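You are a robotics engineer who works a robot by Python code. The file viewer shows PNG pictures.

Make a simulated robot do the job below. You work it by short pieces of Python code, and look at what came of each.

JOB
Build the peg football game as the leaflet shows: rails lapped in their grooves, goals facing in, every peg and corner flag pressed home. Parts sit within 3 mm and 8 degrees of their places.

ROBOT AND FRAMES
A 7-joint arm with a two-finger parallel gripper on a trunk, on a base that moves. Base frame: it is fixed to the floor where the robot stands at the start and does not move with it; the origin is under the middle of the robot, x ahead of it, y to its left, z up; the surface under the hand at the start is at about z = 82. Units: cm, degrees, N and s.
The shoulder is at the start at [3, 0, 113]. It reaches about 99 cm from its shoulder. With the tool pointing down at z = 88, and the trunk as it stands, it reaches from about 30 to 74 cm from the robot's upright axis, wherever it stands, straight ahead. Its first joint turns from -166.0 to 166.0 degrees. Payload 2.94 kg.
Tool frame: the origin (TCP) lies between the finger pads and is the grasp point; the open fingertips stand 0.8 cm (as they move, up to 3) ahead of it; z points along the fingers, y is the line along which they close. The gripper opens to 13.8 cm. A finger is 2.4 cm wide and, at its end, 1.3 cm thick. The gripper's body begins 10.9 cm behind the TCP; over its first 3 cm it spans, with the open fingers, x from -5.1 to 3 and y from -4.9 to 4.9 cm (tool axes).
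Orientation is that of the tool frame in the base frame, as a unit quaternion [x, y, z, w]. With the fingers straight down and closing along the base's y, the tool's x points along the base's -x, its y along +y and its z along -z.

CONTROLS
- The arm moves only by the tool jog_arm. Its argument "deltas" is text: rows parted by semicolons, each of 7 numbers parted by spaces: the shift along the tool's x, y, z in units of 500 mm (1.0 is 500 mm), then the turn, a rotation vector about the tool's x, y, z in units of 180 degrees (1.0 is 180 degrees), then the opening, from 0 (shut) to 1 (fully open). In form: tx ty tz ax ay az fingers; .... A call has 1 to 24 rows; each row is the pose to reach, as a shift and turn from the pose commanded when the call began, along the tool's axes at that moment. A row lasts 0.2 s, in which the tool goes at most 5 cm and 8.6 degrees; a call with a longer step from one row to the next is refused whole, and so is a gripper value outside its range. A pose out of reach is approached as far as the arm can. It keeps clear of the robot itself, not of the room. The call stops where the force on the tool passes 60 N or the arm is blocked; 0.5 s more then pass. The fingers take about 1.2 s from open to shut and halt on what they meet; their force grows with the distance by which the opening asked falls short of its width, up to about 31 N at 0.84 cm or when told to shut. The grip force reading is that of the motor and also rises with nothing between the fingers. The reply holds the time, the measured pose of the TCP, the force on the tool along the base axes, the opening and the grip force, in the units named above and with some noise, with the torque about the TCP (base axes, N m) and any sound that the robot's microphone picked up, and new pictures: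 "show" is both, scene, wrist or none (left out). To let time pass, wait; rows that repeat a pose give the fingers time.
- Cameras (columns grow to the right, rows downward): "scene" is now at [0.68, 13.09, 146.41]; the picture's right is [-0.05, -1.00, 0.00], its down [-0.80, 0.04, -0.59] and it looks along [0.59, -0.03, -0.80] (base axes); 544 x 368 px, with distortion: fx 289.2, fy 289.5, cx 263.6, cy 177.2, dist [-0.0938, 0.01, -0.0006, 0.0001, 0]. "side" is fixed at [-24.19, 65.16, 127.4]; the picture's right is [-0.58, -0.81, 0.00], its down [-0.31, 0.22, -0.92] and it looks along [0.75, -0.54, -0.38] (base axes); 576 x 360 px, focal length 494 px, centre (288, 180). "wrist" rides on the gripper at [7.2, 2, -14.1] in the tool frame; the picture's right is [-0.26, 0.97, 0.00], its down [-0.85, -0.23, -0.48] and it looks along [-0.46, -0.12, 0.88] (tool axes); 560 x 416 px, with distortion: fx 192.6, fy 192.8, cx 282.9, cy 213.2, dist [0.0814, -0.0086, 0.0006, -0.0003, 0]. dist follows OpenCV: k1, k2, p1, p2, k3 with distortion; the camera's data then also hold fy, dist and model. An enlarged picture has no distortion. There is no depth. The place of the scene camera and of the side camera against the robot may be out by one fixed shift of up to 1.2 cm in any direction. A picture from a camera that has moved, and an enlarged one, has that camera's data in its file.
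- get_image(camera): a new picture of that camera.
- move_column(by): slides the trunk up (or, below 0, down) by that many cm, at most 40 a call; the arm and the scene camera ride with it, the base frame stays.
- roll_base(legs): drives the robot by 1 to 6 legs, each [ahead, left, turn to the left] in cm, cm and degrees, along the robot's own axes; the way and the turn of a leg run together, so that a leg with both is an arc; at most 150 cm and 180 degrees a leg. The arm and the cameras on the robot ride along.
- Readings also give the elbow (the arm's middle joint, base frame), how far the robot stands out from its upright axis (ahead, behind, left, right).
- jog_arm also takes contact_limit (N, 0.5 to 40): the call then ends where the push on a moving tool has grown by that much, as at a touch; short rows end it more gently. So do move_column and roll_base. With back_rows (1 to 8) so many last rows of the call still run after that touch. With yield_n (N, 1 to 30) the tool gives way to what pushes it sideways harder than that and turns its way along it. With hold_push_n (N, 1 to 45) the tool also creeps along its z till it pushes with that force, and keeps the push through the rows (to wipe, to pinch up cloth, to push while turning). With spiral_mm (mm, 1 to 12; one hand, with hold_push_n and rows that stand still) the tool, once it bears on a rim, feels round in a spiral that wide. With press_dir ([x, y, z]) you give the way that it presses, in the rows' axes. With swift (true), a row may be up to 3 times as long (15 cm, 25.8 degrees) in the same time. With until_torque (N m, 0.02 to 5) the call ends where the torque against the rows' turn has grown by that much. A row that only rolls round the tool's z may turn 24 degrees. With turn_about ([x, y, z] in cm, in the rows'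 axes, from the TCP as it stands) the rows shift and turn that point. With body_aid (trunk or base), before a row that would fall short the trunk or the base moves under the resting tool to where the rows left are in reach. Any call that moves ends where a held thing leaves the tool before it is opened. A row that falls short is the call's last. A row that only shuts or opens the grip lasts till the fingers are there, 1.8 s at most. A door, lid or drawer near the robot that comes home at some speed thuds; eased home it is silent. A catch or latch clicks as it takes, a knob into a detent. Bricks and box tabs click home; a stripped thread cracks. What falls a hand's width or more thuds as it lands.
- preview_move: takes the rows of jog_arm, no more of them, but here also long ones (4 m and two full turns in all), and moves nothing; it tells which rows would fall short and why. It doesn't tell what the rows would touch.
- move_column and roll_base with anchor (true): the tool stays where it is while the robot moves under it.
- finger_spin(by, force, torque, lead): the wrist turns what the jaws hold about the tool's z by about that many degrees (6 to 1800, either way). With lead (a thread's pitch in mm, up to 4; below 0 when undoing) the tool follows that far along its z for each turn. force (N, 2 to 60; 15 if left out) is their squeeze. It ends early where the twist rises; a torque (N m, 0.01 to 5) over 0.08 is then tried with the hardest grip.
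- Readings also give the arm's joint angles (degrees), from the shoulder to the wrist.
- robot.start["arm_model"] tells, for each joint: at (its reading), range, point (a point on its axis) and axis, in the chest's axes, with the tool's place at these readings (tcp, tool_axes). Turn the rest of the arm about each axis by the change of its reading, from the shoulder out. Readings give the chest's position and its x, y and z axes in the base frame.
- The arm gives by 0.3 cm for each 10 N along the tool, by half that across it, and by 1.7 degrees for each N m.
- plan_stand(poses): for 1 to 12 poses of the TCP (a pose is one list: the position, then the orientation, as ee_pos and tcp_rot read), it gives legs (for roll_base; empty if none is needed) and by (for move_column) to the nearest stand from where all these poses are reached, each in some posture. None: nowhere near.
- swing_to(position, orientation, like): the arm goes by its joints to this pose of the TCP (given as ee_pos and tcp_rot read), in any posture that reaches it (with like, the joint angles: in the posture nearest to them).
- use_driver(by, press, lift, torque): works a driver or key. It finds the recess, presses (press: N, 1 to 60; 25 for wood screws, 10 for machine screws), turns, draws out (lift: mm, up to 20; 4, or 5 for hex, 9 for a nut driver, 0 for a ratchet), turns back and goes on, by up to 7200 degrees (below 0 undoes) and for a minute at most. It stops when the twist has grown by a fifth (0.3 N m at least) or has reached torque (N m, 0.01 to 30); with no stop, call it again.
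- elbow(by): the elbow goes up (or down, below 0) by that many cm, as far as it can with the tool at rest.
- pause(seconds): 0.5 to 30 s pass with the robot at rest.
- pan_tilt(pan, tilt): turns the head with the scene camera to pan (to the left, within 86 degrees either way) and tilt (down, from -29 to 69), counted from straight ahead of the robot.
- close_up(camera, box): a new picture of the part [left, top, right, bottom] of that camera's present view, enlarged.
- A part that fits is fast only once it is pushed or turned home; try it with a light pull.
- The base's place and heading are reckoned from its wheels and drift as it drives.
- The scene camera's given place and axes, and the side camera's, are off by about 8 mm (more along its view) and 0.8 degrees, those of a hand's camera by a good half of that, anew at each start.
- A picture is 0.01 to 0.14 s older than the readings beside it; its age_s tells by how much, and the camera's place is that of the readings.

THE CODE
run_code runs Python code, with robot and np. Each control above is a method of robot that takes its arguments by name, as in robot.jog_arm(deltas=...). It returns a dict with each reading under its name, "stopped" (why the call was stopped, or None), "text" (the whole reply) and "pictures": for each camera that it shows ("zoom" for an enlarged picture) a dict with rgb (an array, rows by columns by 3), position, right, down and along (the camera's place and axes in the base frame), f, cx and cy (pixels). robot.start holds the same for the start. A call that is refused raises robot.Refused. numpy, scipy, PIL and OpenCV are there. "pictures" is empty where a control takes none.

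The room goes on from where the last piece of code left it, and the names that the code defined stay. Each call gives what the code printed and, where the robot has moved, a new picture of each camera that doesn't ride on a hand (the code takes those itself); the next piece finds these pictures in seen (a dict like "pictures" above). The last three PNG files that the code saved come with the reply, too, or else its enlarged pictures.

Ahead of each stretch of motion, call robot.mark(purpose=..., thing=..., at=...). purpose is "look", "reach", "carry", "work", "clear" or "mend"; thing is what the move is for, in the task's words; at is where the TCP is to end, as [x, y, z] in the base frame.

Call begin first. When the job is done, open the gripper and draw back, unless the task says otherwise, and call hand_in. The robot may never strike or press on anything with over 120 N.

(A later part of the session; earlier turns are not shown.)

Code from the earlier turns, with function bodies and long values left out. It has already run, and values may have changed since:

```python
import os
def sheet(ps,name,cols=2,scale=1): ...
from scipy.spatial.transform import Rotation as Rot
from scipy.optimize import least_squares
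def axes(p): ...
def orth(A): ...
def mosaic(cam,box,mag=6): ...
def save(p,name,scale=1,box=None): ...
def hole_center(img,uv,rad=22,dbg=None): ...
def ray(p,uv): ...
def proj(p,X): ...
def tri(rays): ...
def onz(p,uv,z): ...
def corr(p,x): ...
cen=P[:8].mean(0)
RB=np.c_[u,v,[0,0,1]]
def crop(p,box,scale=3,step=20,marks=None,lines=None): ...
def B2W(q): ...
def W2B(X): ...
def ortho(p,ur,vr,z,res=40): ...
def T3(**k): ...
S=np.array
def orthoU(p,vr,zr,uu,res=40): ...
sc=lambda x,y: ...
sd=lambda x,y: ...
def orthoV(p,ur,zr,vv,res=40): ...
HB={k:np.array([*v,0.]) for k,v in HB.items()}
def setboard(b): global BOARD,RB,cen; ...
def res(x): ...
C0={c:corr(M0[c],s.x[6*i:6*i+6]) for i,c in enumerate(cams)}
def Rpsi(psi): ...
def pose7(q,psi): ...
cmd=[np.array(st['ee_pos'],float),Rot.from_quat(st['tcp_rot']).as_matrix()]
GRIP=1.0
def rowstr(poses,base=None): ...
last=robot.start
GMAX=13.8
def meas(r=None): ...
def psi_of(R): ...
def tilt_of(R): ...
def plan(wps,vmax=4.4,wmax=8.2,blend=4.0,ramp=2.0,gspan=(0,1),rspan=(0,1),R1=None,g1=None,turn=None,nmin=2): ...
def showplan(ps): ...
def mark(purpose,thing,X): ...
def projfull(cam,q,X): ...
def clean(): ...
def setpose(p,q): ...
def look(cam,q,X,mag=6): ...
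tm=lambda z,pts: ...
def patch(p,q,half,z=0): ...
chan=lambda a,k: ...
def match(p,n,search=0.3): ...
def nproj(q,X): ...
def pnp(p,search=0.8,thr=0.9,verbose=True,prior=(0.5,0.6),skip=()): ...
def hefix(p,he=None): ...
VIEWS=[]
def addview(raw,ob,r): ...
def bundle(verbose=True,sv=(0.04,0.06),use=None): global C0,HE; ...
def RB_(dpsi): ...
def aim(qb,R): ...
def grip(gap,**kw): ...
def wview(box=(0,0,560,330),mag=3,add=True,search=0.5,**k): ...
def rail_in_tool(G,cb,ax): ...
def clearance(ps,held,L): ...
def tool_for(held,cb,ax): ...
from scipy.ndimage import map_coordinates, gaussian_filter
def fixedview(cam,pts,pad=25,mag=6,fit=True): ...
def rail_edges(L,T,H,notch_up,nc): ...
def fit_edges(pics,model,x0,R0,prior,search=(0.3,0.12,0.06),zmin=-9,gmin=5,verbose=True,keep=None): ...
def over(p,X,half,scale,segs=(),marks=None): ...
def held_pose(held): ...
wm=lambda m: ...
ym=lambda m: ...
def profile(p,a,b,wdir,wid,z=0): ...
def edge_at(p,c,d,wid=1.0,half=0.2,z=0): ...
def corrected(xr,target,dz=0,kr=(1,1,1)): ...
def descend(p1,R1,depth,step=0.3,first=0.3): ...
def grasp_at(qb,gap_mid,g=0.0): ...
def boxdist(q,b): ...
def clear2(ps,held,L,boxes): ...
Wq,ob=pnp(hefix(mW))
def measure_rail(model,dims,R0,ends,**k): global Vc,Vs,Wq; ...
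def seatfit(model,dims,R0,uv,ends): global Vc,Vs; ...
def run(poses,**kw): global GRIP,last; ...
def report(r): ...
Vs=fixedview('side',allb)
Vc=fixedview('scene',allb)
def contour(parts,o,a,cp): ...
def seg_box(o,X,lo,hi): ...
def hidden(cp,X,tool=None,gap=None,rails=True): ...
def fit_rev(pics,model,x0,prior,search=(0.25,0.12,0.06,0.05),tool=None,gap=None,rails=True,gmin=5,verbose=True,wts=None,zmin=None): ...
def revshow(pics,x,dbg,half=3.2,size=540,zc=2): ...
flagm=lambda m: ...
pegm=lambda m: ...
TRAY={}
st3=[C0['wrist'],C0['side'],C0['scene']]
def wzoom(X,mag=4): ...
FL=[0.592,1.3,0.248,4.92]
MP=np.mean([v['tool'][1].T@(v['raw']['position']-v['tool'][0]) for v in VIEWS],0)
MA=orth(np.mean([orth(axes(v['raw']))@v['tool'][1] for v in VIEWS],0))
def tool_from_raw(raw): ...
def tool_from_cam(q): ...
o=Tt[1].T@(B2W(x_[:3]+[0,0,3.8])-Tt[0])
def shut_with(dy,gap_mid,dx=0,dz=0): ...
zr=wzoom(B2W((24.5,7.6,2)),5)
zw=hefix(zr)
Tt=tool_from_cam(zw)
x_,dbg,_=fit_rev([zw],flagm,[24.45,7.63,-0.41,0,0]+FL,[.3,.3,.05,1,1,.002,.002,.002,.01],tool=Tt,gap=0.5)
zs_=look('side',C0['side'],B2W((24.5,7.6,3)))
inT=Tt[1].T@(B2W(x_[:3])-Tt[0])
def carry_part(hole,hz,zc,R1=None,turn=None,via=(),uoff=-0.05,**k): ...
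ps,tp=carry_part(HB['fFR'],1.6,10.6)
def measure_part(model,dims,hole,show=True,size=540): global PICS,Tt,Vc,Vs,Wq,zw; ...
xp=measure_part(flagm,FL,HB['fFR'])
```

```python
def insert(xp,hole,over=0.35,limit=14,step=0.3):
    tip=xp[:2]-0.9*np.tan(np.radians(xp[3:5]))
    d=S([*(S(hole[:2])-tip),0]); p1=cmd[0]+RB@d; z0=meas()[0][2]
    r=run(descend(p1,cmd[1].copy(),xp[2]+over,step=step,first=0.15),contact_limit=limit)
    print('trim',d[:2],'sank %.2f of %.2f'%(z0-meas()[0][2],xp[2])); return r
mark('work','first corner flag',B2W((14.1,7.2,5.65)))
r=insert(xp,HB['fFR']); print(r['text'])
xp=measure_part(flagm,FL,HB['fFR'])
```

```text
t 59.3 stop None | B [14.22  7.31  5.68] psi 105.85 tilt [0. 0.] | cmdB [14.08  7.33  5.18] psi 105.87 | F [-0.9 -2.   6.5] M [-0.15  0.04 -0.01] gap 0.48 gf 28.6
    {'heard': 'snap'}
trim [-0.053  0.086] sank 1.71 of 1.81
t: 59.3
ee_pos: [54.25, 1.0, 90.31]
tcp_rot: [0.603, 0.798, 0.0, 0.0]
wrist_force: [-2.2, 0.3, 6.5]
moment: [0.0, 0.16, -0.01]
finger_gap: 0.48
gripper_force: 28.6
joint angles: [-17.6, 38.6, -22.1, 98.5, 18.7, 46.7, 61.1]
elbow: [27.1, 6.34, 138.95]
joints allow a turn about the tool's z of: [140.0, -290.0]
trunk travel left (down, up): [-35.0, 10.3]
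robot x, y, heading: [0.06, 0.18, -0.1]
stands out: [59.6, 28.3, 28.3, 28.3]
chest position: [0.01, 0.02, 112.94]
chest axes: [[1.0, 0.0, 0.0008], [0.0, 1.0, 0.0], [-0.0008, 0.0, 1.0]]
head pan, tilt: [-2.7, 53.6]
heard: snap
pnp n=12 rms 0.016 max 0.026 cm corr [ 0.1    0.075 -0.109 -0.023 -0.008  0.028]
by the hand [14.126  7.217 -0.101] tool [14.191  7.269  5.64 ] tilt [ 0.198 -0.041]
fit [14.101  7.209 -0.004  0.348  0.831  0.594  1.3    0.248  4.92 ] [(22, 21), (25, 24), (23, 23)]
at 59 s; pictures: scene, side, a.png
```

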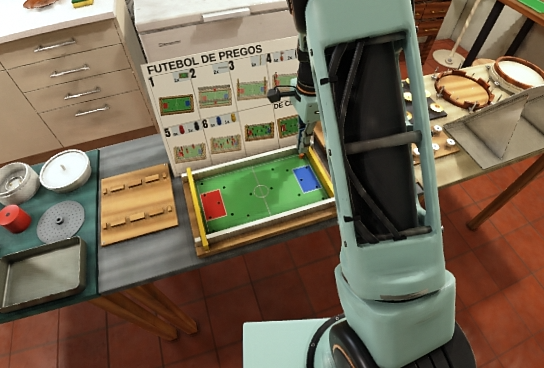

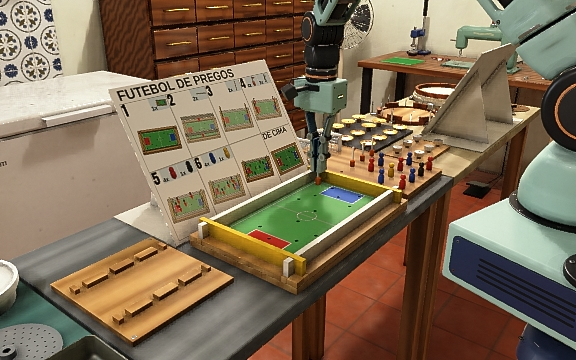

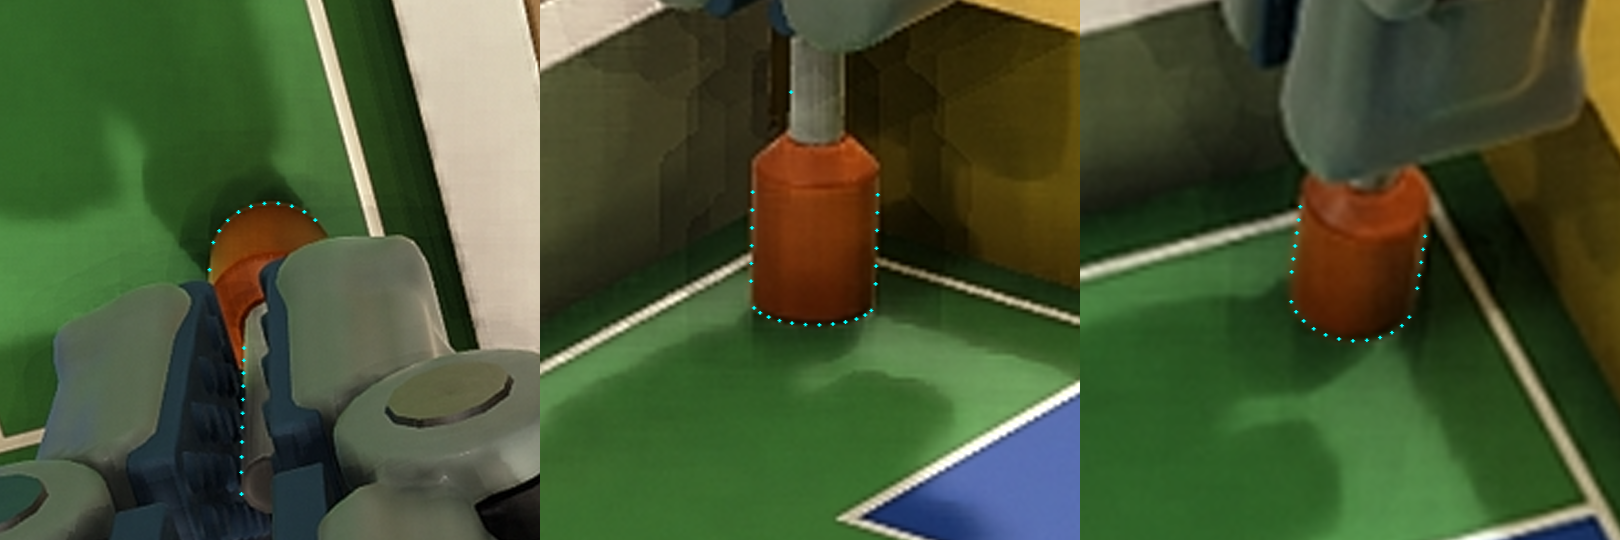

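```python
def release_rows(gap,unload=None):
    dz=max(0,(Tt[0][2] if unload is None else unload)-cmd[0][2]-0.12)
    p=cmd[0]+[0,0,dz]; return [(p,cmd[1].copy(),GRIP),(p,cmd[1].copy(),gap/GMAX)]
def plan_from(pre,*a,**k):
    global GRIP
    keep=[cmd[0],cmd[1],GRIP]; cmd[0],cmd[1],GRIP=pre[-1][0],pre[-1][1],pre[-1][2]
    try: return plan(*a,**k)
    finally: cmd[0],cmd[1],GRIP=keep
def release_and_reach(old,new,qb,gap_rel,gap,zc,R1=None,turn=None,via=(),rspan=(0.12,0.85),straight=2.3):
    pre=release_rows(gap_rel); tp=B2W(qb); top=lambda p:S([p[0],p[1],cen[2]+zc])
    mark('clear',old,top(cmd[0])); r=run(pre)
    z0=W2B(cmd[0])[2]
    ps=plan([top(cmd[0])]+[B2W((*v,zc)) for v in via]+[top(tp),tp+[0,0,0.8],tp],R1=R1,turn=turn,g1=gap/GMAX,vmax=4.4,blend=[max(0.5,zc-z0-straight)]+[5]*len(via)+[max(0.5,zc-qb[2]-0.8-straight+0.5),0.3],rspan=rspan,gspan=(0.15,0.6),ramp=3)
    mark('reach',new,tp); assert len(ps)<=24,len(ps)
    return run(ps)
def pick(model,dims,tray,zgrip,gap_mid,wid,name='p.png'):
    global inT,Tt
    zw=hefix(wzoom(B2W((*tray,1.5)),5)); Tt=tool_from_cam(zw)
    x_,dbg,st=fit_rev([zw],model,[*tray,-0.405,0,0]+dims,[.3,.3,.06,.2,.2]+[.002]*len(dims),tool=Tt,gap=last['finger_gap'],search=(0.3,0.15,0.08,0.05))
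    o=Tt[1].T@(B2W(x_[:3]+[0,0,zgrip])-Tt[0]); print('in tool',o); ims=revshow([zw],x_,dbg)
    assert st[0][1]>=20 and abs(o[1])<0.4 and abs(o[0])<0.4
    inT=Tt[1].T@(B2W(x_[:3])-Tt[0])
    r=shut_with(o[1]+0.04,gap_mid)
    assert wid[0]<r['finger_gap']<wid[1]
    inT[1]=-0.045
    zw=hefix(wzoom(B2W((*tray,1.5)),5)); Tt=tool_from_cam(zw); est=W2B(Tt[0]+Tt[1]@inT)
    x_,dbg,st=fit_rev([zw],model,[*est,0,0]+dims,[.1,.1,.03,.4,.4]+[.002]*len(dims),tool=Tt,gap=last['finger_gap'],search=(0.15,0.08,0.05))
    inT=Tt[1].T@(B2W(x_[:3])-Tt[0]); print('held at',inT)
    sheet(ims+revshow([zw],x_,dbg),name,2,0.7)
FF=S([-0.08,0.05,-0.12])
r=release_and_reach('first corner flag','second corner flag',S([29.3,7.6,5.3])+FF,1.5,2.0,9.6)
pick(flagm,FL,(29.3,7.6),3.8,1.3,(0.35,0.65))
ps,tp=carry_part(HB['fNR'],1.3,10.8,via=[(22,2)])
mark('carry','second corner flag',B2W((14.1,-7.2,5.7)))
r=run(ps)
xp=measure_part(flagm,FL,HB['fNR'])
```

```text
t 59.9 stop None | B [14.2   7.31  5.67] psi 105.85 tilt [0.09 0.07] | cmdB [14.08  7.33  5.52] psi 105.87 | F [0.  0.8 0.5] M [0.03 0.02 0.02] gap 1.47 gf 0.1
t 62.3 stop None | B [29.31  7.61  5.32] psi 105.94 tilt [0.25 0.05] | cmdB [29.22  7.65  5.18] psi 105.87 | F [-1.  -0.   0.6] M [-0.03 -0.    0.02] gap 2.0 gf 0.1
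fit [29.303  7.646 -0.436 -0.052 -0.011  0.592  1.3    0.246  4.92 ] [(51, 49)]
in tool [0.032 0.055 1.932]
t 63.5 stop None | B [29.25  7.77  5.38] psi 105.94 tilt [0.25 0.05] | cmdB [29.22  7.75  5.18] psi 105.87 | F [ 1.  -0.9  0.8] M [-0.01 -0.03  0.01] gap 0.49 gf 28.7
fit [29.333  7.764 -0.368  0.002  0.295  0.592  1.3    0.248  4.92 ] [(24, 23)]
held at [ 0.112 -0.031  5.734]
t 65.9 stop None | B [14.19 -7.26  7.13] psi 105.94 tilt [0.25 0.05] | cmdB [14.16 -7.17  7.03] psi 105.87 | F [0.1 0.7 0. ] M [-0.03 -0.02  0.01] gap 0.49 gf 29.4
pnp n=9 rms 0.004 max 0.007 cm corr [ 0.034 -0.025  0.104 -0.001  0.112 -0.05 ]
by the hand [14.191 -7.338  1.4  ] tool [14.264 -7.312  7.135] tilt [0.387 0.047]
fit [14.201 -7.347  1.363 -0.011  0.506  0.594  1.3    0.248  4.92 ] [(23, 23), (19, 16), (20, 16)]
at 66 s; pictures: scene, side, p.png, a.png
```

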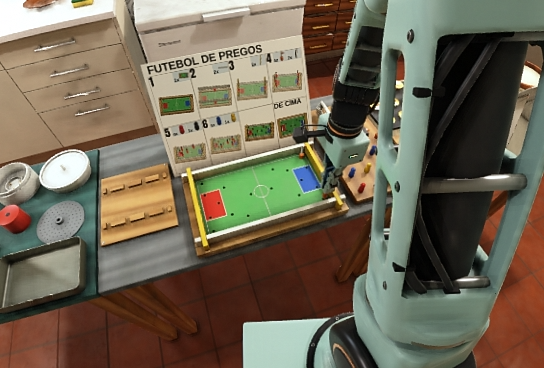

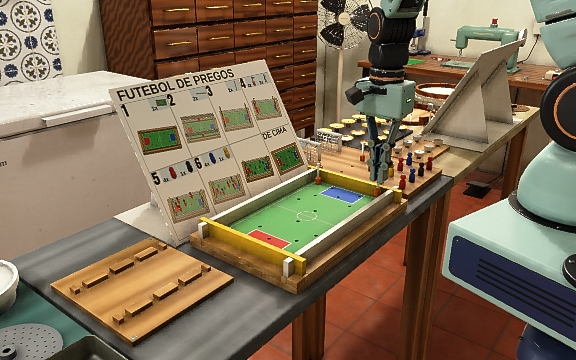

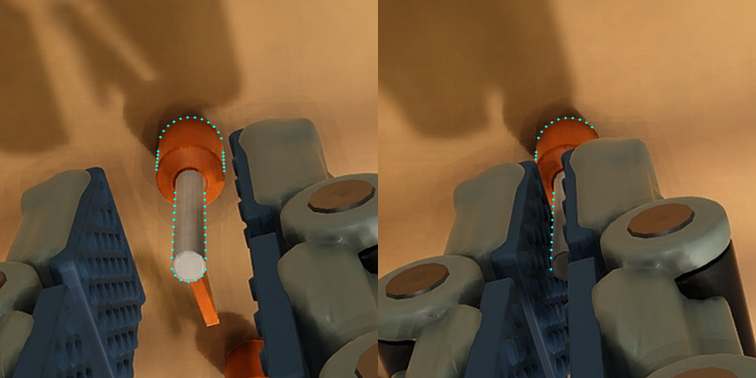

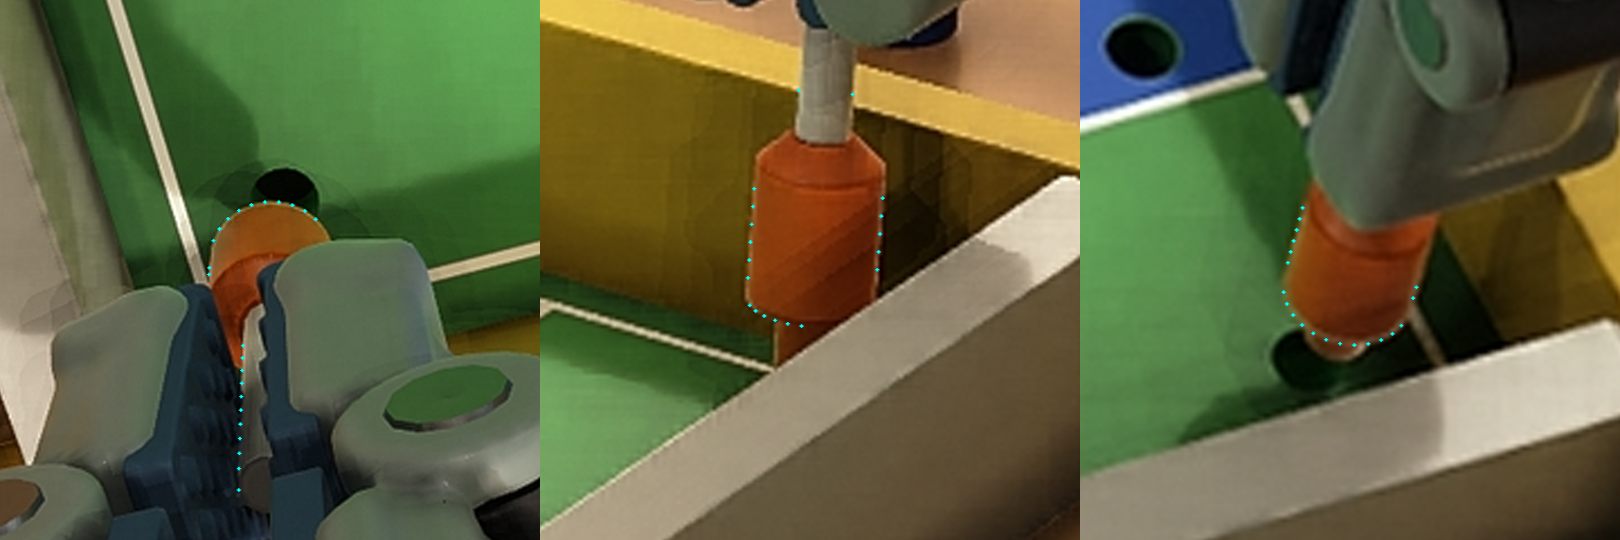

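```python
mark('work','second corner flag',B2W((14.1,-7.2,5.65)))
r=insert(xp,HB['fNR'],over=0.42)
xp=measure_part(flagm,FL,HB['fNR'])
```

```text
t 67.7 stop None | B [14.11 -7.16  5.66] psi 105.69 tilt [0.25 0.05] | cmdB [14.06 -7.01  5.25] psi 105.87 | F [-0.4 -0.6  7.8] M [0.01 0.1  0.02] gap 0.49 gf 29.2
    {'heard': 'snap'}
trim [-0.102  0.155] sank 1.47 of 1.36
pnp n=8 rms 0.004 max 0.006 cm corr [-0.151 -0.025 -0.105 -0.113 -0.067 -0.007]
by the hand [14.114 -7.158  0.003] tool [14.198 -7.141  5.738] tilt [0.283 0.145]
fit [14.117 -7.199 -0.039  0.096  0.908  0.593  1.3    0.248  4.92 ] [(22, 22), (6, 6), (13, 13)]
at 68 s; pictures: scene, side, a.png
```

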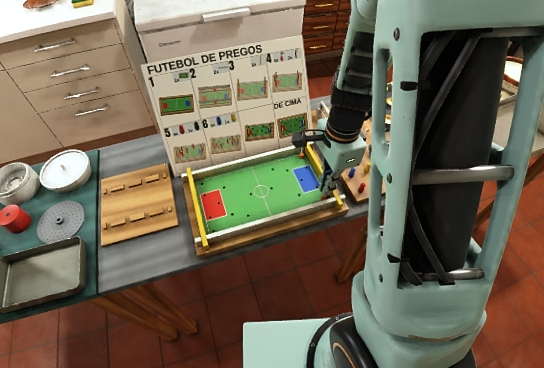

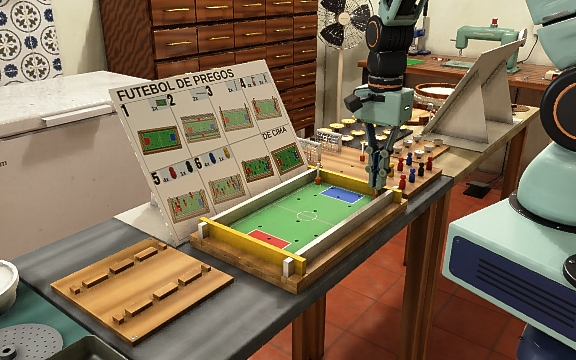

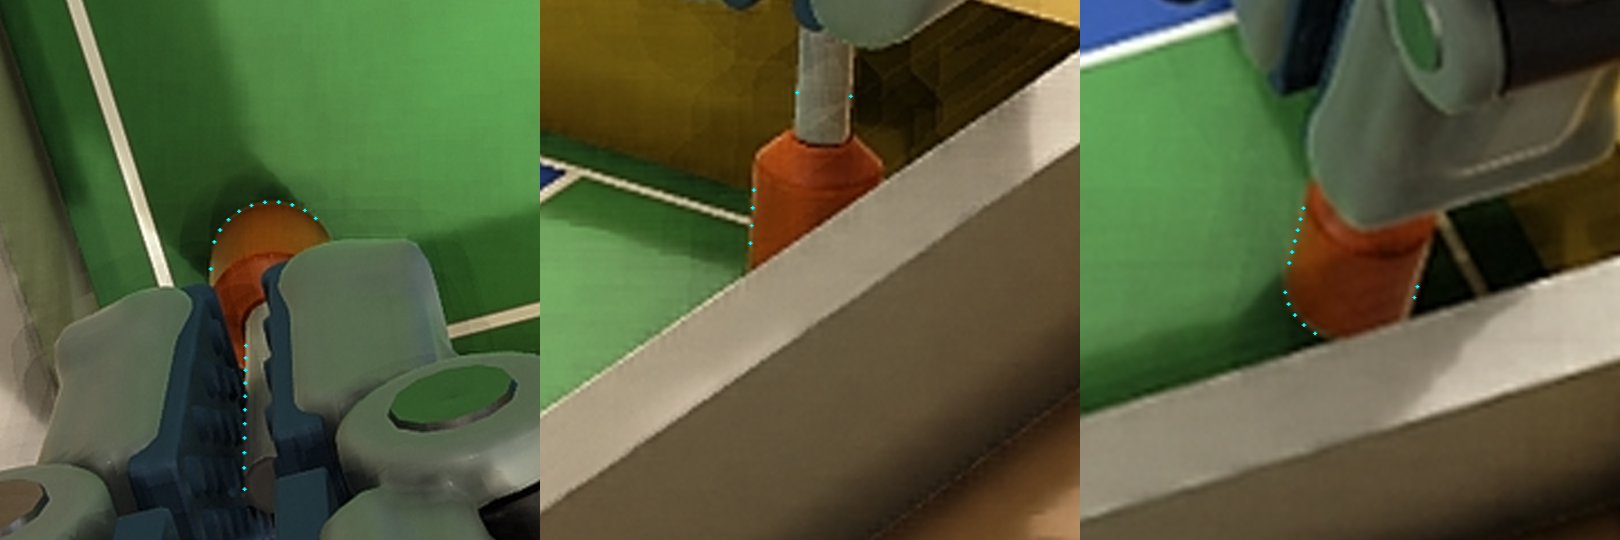

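```python
r=release_and_reach('second corner flag','third corner flag',S([34.1,7.6,5.3])+FF,1.5,2.0,9.8)
pick(flagm,FL,(34.1,7.6),3.8,1.3,(0.35,0.65))
ps,tp=carry_part(HB['fFL'],1.3,11.2,via=[(14,3.0)],uoff=-0.1)
mark('carry','third corner flag',B2W((-14.1,7.2,5.7)))
r=run(ps)
xp=measure_part(flagm,FL,HB['fFL'])
```

```text
t 68.3 stop None | B [14.1  -7.16  5.65] psi 105.69 tilt [ 0.32 -0.05] | cmdB [14.06 -7.01  5.62] psi 105.87 | F [ 0.6 -0.3 -0.5] M [ 0.03 -0.01 -0.03] gap 1.49 gf 0.1
t 71.0 stop None | B [34.24  7.55  5.32] psi 105.85 tilt [ 0.16 -0.02] | cmdB [34.02  7.65  5.18] psi 105.87 | F [ 0.2  0.  -0.4] M [-0.   -0.04  0.01] gap 1.91 gf 0.1
fit [34.073  7.597 -0.443 -0.019  0.042  0.592  1.3    0.246  4.92 ] [(50, 48)]
in tool [0.109 0.093 2.007]
t 72.0 stop None | B [34.03  7.62  5.42] psi 105.85 tilt [ 0.23 -0.11] | cmdB [34.02  7.78  5.18] psi 105.87 | F [1.3 0.2 0.2] M [ 0.03 -0.03 -0.02] gap 0.48 gf 28.9
fit [34.074  7.645 -0.411  0.036  0.09   0.592  1.3    0.248  4.92 ] [(14, 13)]
held at [ 0.056 -0.043  5.805]
t 75.8 stop None | B [-14.21   7.38   7.06] psi 105.85 tilt [0. 0.] | cmdB [-14.14   7.24   7.1 ] psi 105.87 | F [-0.5  0.2 -0.3] M [ 0.01 -0.07  0.01] gap 0.48 gf 29.1
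pnp n=17 rms 0.016 max 0.029 cm corr [ 0.021  0.047  0.046 -0.046  0.028  0.056]
pnp: too few 2
by the hand [-14.127   7.231   1.339] tool [-14.077   7.269   7.144] tilt [0.059 0.045]
fit [-14.134   7.239   1.358   0.26    0.417   0.594   1.3     0.248   4.92 ] [(23, 22), (11, 11), (20, 20)]
at 76 s; pictures: scene, side, p.png, a.png
```

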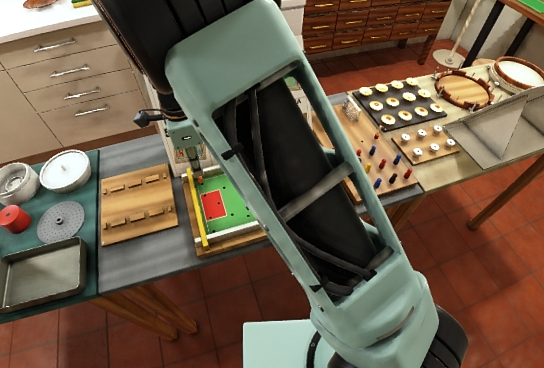

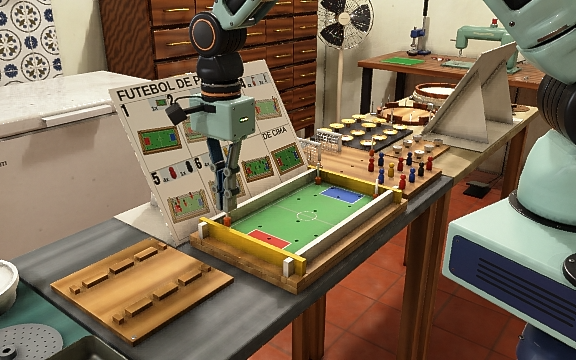

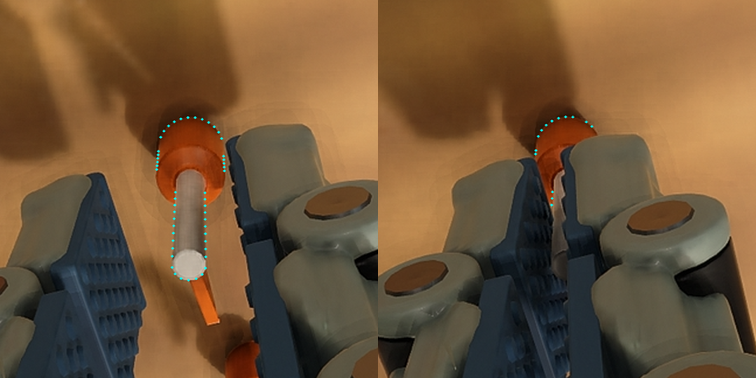

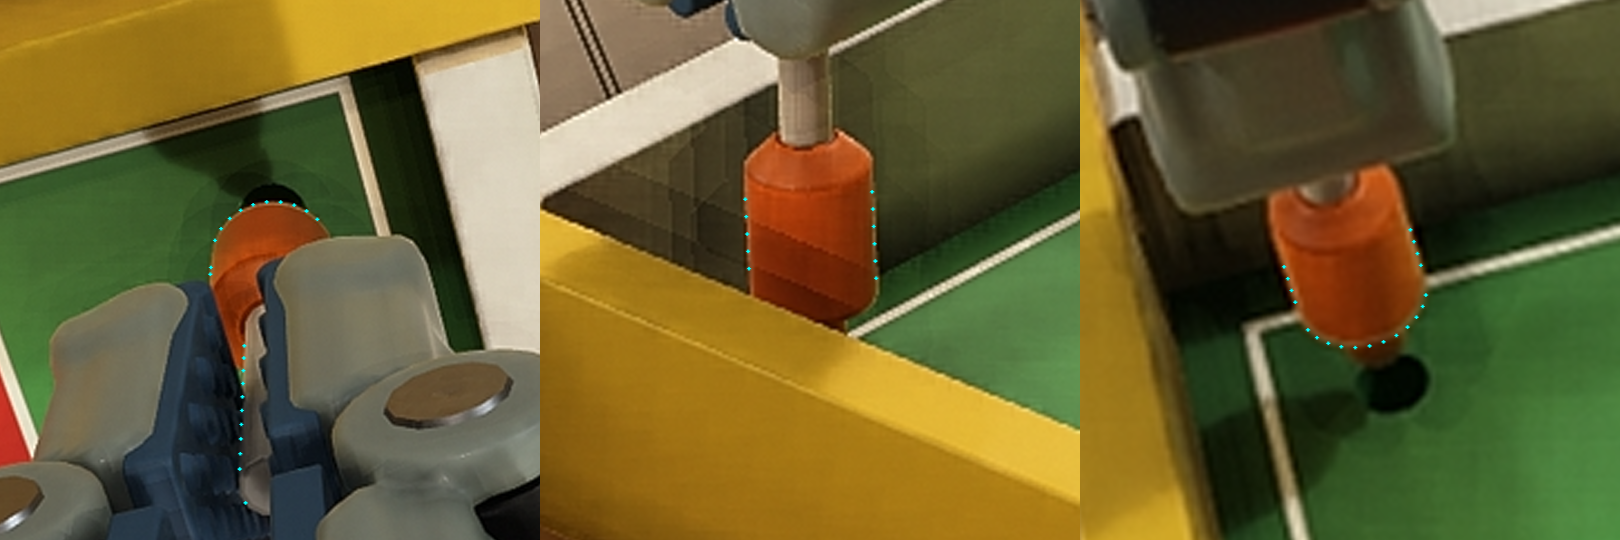

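```python
mark('work','third corner flag',B2W((-14.1,7.2,5.7)))
r=insert(xp,HB['fFL'],over=0.4)
xp=measure_part(flagm,FL,HB['fFL']); os.replace('a.png','s.png')
assert 'snap' in str(r.get('heard')) and xp[2]<0.12
r=release_and_reach('third corner flag','fourth corner flag',S([38.9,7.6,5.3])+FF+[0,0.05,0],1.5,2.0,10.2)
pick(flagm,FL,(38.9,7.6),3.8,1.3,(0.35,0.65))
ps,tp=carry_part(HB['fNL'],1.3,11.4,uoff=-0.08)
mark('carry','fourth corner flag',B2W((-14.1,-7.2,5.7)))
r=run(ps)
xp=measure_part(flagm,FL,HB['fNL'])
```

```text
t 77.7 stop None | B [-14.04   7.23   5.87] psi 105.85 tilt [-0.07  0.09] | cmdB [-14.11   7.21   5.35] psi 105.87 | F [ 2.2 -1.7  6. ] M [-0.1  -0.05 -0.01] gap 0.48 gf 29.3
    {'heard': 'snap'}
trim [ 0.038 -0.032] sank 1.19 of 1.36
pnp n=14 rms 0.014 max 0.026 cm corr [ 0.154  0.001 -0.145 -0.08   0.146  0.035]
by the hand [-14.078   7.189  -0.079] tool [-14.035   7.236   5.726] tilt [ 0.13  -0.044]
fit [-14.114   7.212  -0.004   0.389   0.153   0.593   1.3     0.248   4.92 ] [(16, 15), (1, 1), (18, 18)]
t 78.4 stop None | B [-13.97   7.21   5.59] psi 105.85 tilt [-0.07  0.09] | cmdB [-14.11   7.21   5.61] psi 105.87 | F [-0.6 -0.2  0.1] M [0.02 0.04 0.02] gap 1.45 gf 0.7
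t 82.2 stop None | B [38.82  7.62  5.36] psi 105.69 tilt [-0.05  0.25] | cmdB [38.82  7.7   5.18] psi 105.87 | F [ 0.4  0.1 -0.7] M [ 0.    0.   -0.02] gap 1.87 gf 0.0
fit [38.954  7.7   -0.419  0.078 -0.016  0.592  1.3    0.246  4.92 ] [(51, 50)]
in tool [0.065 0.071 2.027]
t 82.9 stop None | B [38.96  7.88  5.36] psi 105.69 tilt [-0.05  0.25] | cmdB [38.82  7.81  5.18] psi 105.87 | F [ 1.1 -0.5 -0.3] M [-0.02  0.02 -0.04] gap 0.49 gf 29.0
fit [38.895  7.6   -0.368  0.051  0.292  0.592  1.3    0.248  4.92 ] [(21, 21)]
held at [ 0.002 -0.048  5.824]
t 87.1 stop None | B [-14.1   -7.29   7.11] psi 105.69 tilt [ 0.16 -0.02] | cmdB [-14.18  -7.15   7.12] psi 105.87 | F [ 0.3 -0.5 -0.1] M [-0.01  0.03 -0.02] gap 0.49 gf 29.4
pnp n=20 rms 0.011 max 0.019 cm corr [ 0.046 -0.054 -0.039  0.073 -0.125  0.048]
by the hand [-14.079  -7.304   1.375] tool [-14.092  -7.265   7.199] tilt [0.15  0.093]
fit [-14.085  -7.295   1.382  -0.482   0.579   0.592   1.3     0.248   4.92 ] [(23, 22), (12, 12), (12, 11)]
at 87 s; pictures: scene, side, s.png, p.png, a.png
```

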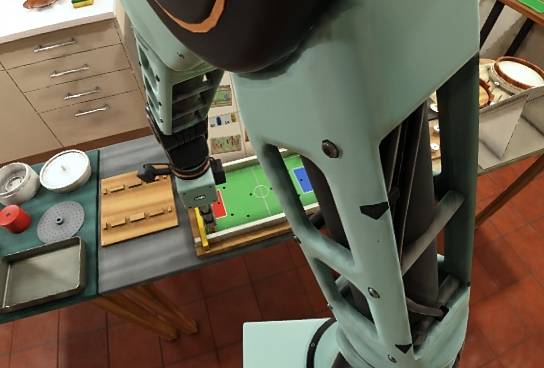

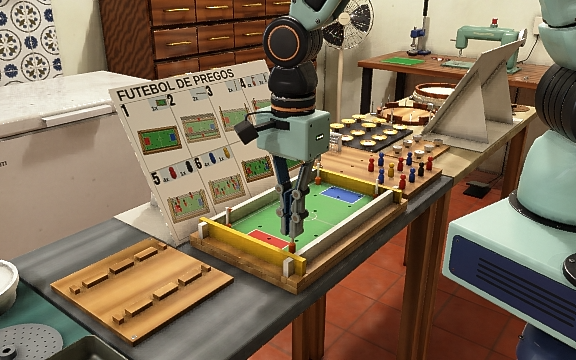

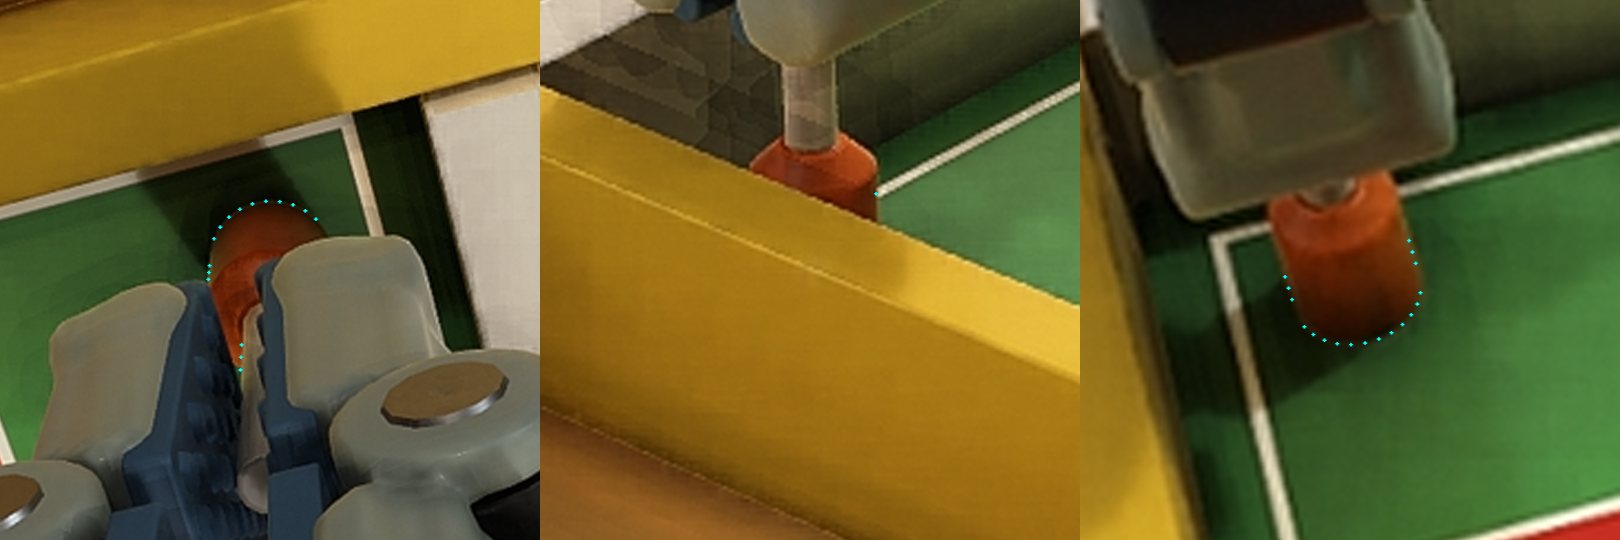

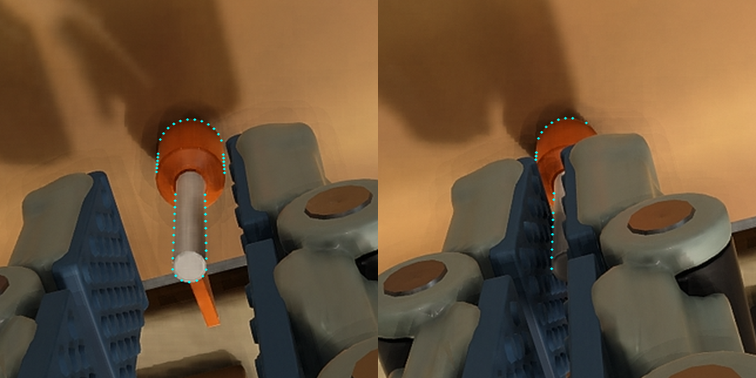

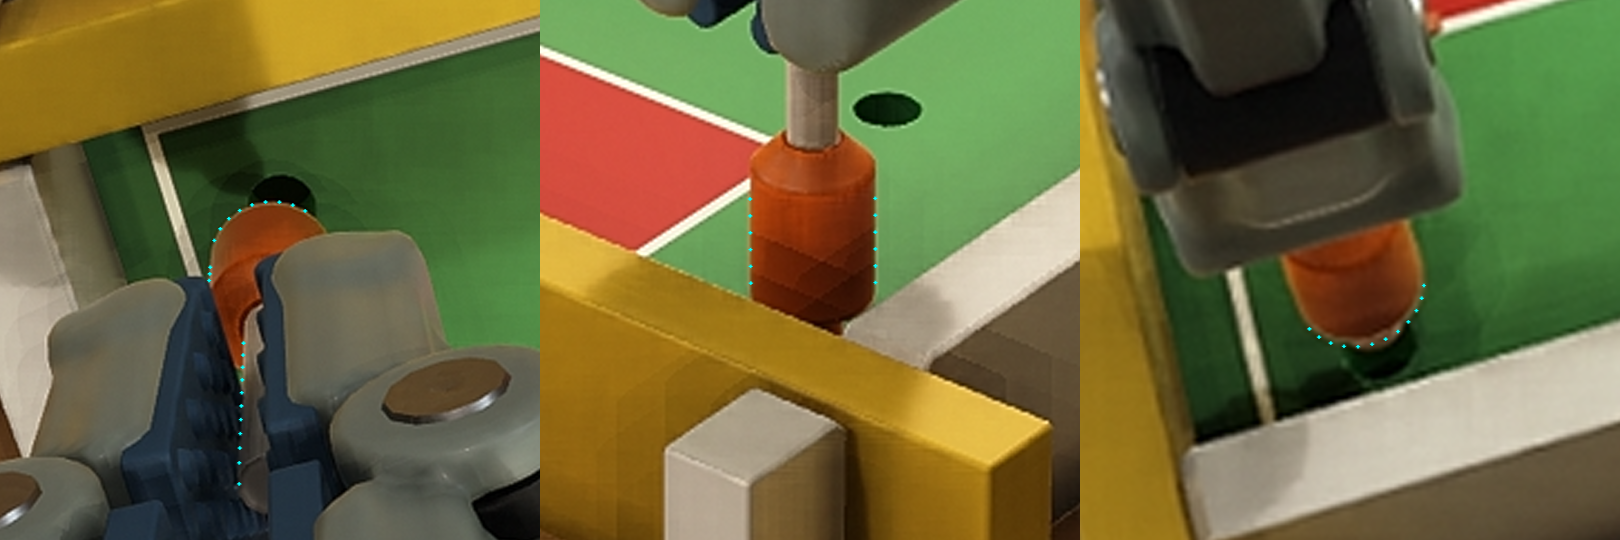

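```python
mark('work','fourth corner flag',B2W((-14.1,-7.2,5.75)))
r=insert(xp,HB['fNL'],over=0.42)
xp=measure_part(flagm,FL,HB['fNL']); os.replace('a.png','s.png')
def fit_gen(pics,con,x0,prior,search=(0.25,0.12,0.06,0.05),tool=None,gap=None,rails=True,gmin=5,verbose=True,wts=None,rad=7,extra=None):
    x0=np.array(x0,float); x=x0.copy(); prior=S(prior,float); gs=[]
    for p in pics:
        c=proj(p,B2W(x0[:3]+[0,0,2])); h=int(rad*p['f']/np.linalg.norm(p['position']-B2W(x0[:3])))
        l,t=max(0,int(c[0])-h),max(0,int(c[1])-h); sub=p['rgb'][t:max(t+1,int(c[1])+h),l:max(l+1,int(c[0])+h)]
        gs.append((gaussian_filter(sub.astype(np.float32),(0.7,0.7,0)) if sub.size else np.zeros((1,1,3)),S([l,t])))
    for se in search:
        O=[]
        for k,(p,(g,lt)) in enumerate(zip(pics,gs)):
            X,T,I=con(x,p); hid=hidden(p['position'],X,tool,gap,rails); UV=proj(p,X); TV=proj(p,X+T*0.01)-UV; TV/=np.linalg.norm(TV,axis=1)[:,None]; rec=[]
            if extra is not None: hid|=extra(k,p,X,I)
            for i in np.where(~hid)[0]:
                uv,tv=UV[i],TV[i]; nv=S([-tv[1],tv[0]]); D=np.linalg.norm(X[i]-p['position'])
                w=max(2.0,se*p['f']/D); ts=np.arange(-w-1,w+1.01,0.25); pts=uv+ts[:,None]*nv-0.5-lt
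                if pts.min()<2 or pts[:,0].max()>g.shape[1]-3 or pts[:,1].max()>g.shape[0]-3: continue
                pr=np.mean([np.stack([map_coordinates(g[...,c],[pts[:,1]+o*tv[1],pts[:,0]+o*tv[0]],order=1) for c in range(3)],1) for o in(-0.7,0.7)],0)
                gr=np.linalg.norm(pr[4:]-pr[:-4],axis=1); tt=ts[2:-2]; j=(gr*np.exp(-0.5*(tt/w)**2)).argmax()
                if gr[j]<gmin or j<3 or j>len(gr)-4: continue
                sl=slice(max(0,j-4),j+5); wv=np.clip(gr[sl]-0.5*gr[j],0,None); o=(tt[sl]*wv).sum()/wv.sum()
                rec.append((i,*(uv+o*nv),*nv,D/p['f']/(0.02 if wts is None else wts[k])))
            O.append(S(rec).reshape(-1,6))
        def f(x):
            r=[]
            for p,o in zip(pics,O):
                if len(o): r.append(((proj(p,con(x,p)[0][o[:,0].astype(int)])-o[:,1:3])*o[:,3:5]).sum(1)*o[:,5])
            return np.r_[np.concatenate(r) if r else [],(x-x0)/prior]
        def rho(z):
            n=len(z)-len(x0); out=np.array([z,np.ones_like(z),np.zeros_like(z)]); c=2.25
            t=1+z[:n]/c; out[0,:n]=c*np.log(t); out[1,:n]=1/t; out[2,:n]=-1/(c*t*t); return out
        so=least_squares(f,x,loss=rho,x_scale=prior); x=so.x
    k=0;st=[]
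    for o in O: st.append((len(o),int((abs(so.fun[k:k+len(o)])<2).sum()))); k+=len(o)
    if verbose: print('fit',x,st)
    return x,[(proj(p,con(x,p)[0][o[:,0].astype(int)]),o[:,1:3]) for p,o in zip(pics,O)],st
def goalcon(x,p):
    """origin between the posts' feet; x[6:]: post radius, bar radius, bar height, bar half length"""
    Rm=RB@Rot.from_rotvec(np.radians(x[3:6])).as_matrix(); o=B2W(x[:3]); rp,rb,hb,lb=x[6:10]; out=[]; cp=p['position']
    for k,sg in enumerate((-1,1)):
        P,T,I=contour([('side',0.1,3.5,rp,rp,14),('rim',0,rp,65,7)],o+Rm@S([0,sg*3.4,0]),Rm[:,2],cp); out.append((P,T,I+2*k))
    a=Rm[:,1]*(1 if (cp-o)@Rm[:,1]<0 else -1)   # away from the camera
    P,T,I=contour([('side',-lb+0.2,lb-0.2,rb,rb,22),('rim',-lb,rb,60,7),('back',lb,rb,60,7)],o+Rm@S([0,0,hb]),a,cp); out.append((P,T,I+4))
    return tuple(np.concatenate(z) for z in zip(*out))
ims=[]
for k,uu in(('g1',27.4),('g2',36.9)):
    pics=st3 if k=='g2' else st3
    x_,dbg,_=fit_gen(pics,goalcon,[uu,19.5,-0.4,0,0,0,0.37,0.37,4.25,3.8],[.2,.2,.03,.1,.1,.3,.05,.05,.2,.2],rails=False,search=(0.15,0.1,0.06,0.05),extra=lambda k_,p,X,I:(W2B(X)[:,1]>20.5)&(k_==1)&(uu<30)); TRAY[k]=x_
    ims+=revshow(pics,x_,dbg,half=5)
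sheet(ims,'a.png',3)
```

```text
t 88.9 stop None | B [-14.12  -7.19   5.8 ] psi 105.85 tilt [0. 0.] | cmdB [-14.2   -7.05   5.32] psi 105.87 | F [-0.  -2.   9.5] M [-0.13  0.01 -0.01] gap 0.49 gf 29.1
    {'heard': 'snap'}
trim [-0.023  0.104] sank 1.31 of 1.38
pnp n=16 rms 0.012 max 0.017 cm corr [-0.03   0.078  0.143 -0.003  0.022 -0.011]
by the hand [-14.1    -7.204  -0.095] tool [-14.112  -7.164   5.73 ] tilt [0.132 0.08 ]
fit [-14.109  -7.208  -0.063  -0.329   0.779   0.592   1.3     0.248   4.92 ] [(21, 21), (0, 0), (3, 3)]
fit [27.426 19.465 -0.4   -0.086 -0.285  0.061  0.419  0.441  4.194  3.812] [(122, 97), (70, 65), (124, 100)]
fit [36.935 19.47  -0.329  0.008 -0.151 -0.056  0.429  0.387  4.195  3.786] [(120, 94), (113, 82), (120, 78)]
at 89 s; pictures: scene, side, s.png, a.png
```

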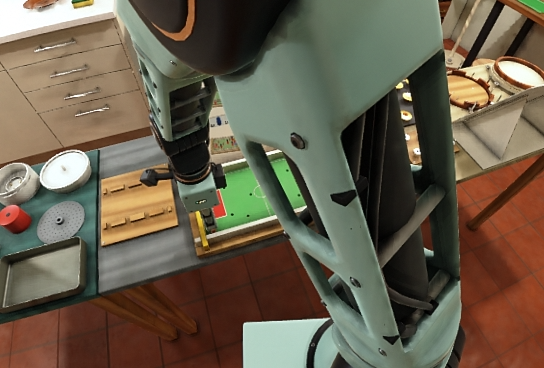

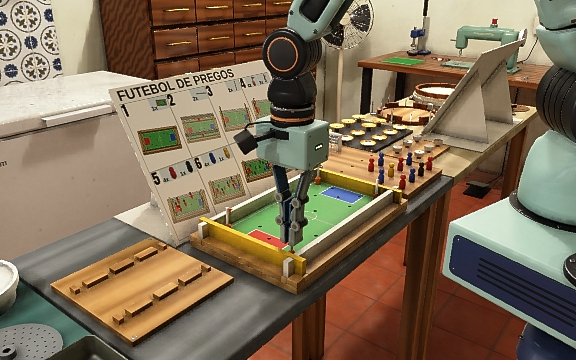

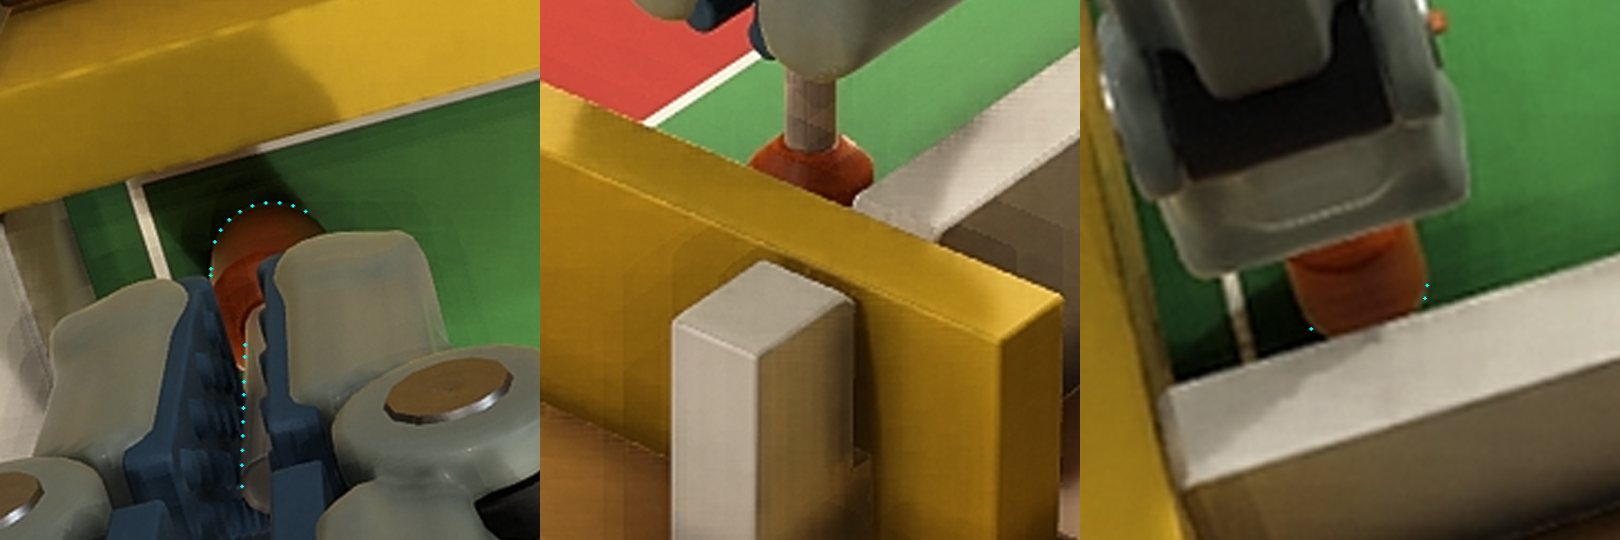

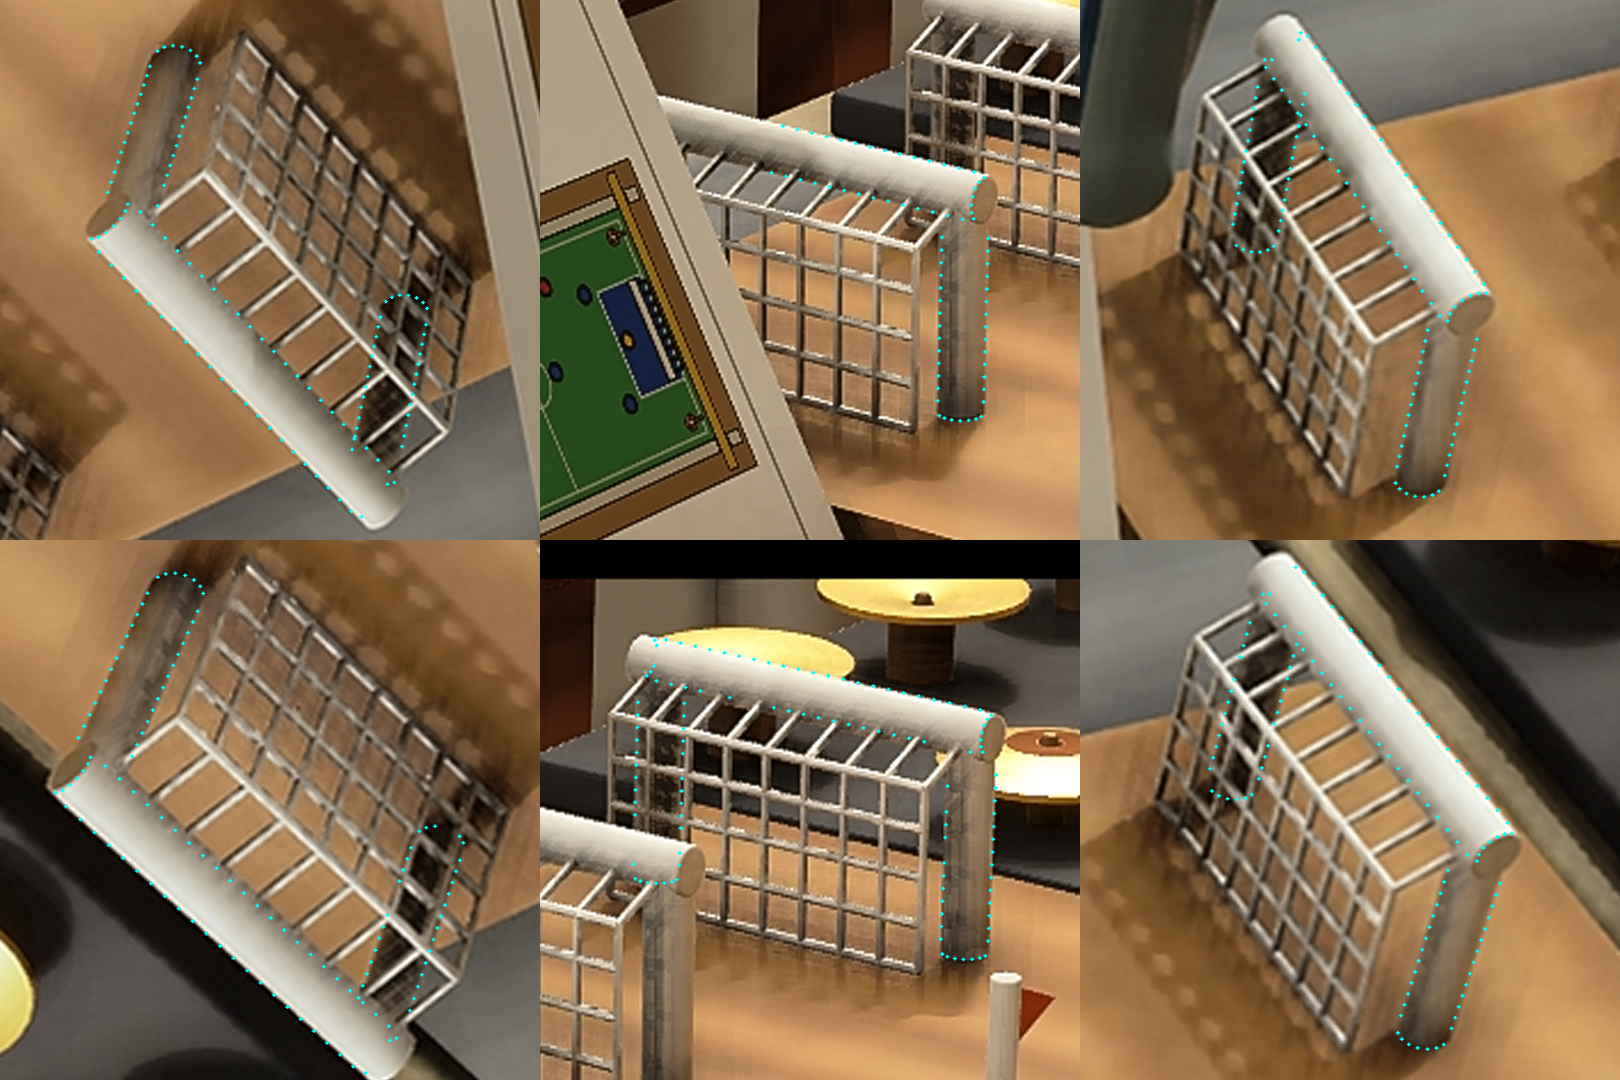

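```python
def plane_of(p,a,b):
    o,d1=ray(p,a); _,d2=ray(p,b); n=np.cross(d1,d2); n/=np.linalg.norm(n); return n,n@o
pl=[plane_of(C0['wrist'],S([547,878])/0.65,S([595,1155])/0.65),plane_of(C0['side'],S([1142,200])/0.7,S([1060,0])/0.7)]
for z in(0,8,15,20,26):
    A=S([pl[0][0],pl[1][0],[0,0,1]]); print(W2B(np.linalg.solve(A,[pl[0][1],pl[1][1],cen[2]+z])))
def Rlean(dpsi,lean):
    return RB_(dpsi)@Rot.from_rotvec([0,-np.radians(lean),0]).as_matrix()
Rg=Rlean(90,9); print('body direction',-Rg[:,2]@RB)
PAD=S([0,0,1.35])   # middle of the pad contact, tool frame
def goal_tcp(q,R): return B2W(S(q)+[0,0,3.45])-R@PAD
tp=goal_tcp((36.92,19.48,-0.4),Rg); print(W2B(tp))
print(robot.preview_move(deltas=rowstr([(cmd[0]+[0,0,5],cmd[1],0.3),(B2W((27,9,10.5)),Rg,0.6),(tp+[0,0,6],Rg,0.67),(tp,Rg,0.67),(tp+[0,0,7],Rg,0.6)]))['text'])
```

```text
[20.838 14.177  0.   ]
[20.973 18.799  8.   ]
[21.09  22.844 15.   ]
[21.174 25.733 20.   ]
[21.275 29.2   26.   ]
body direction [-0.156 -0.     0.988]
[36.709 19.48   4.383]
every row is in reach
at 89 s; pictures: scene, side
```

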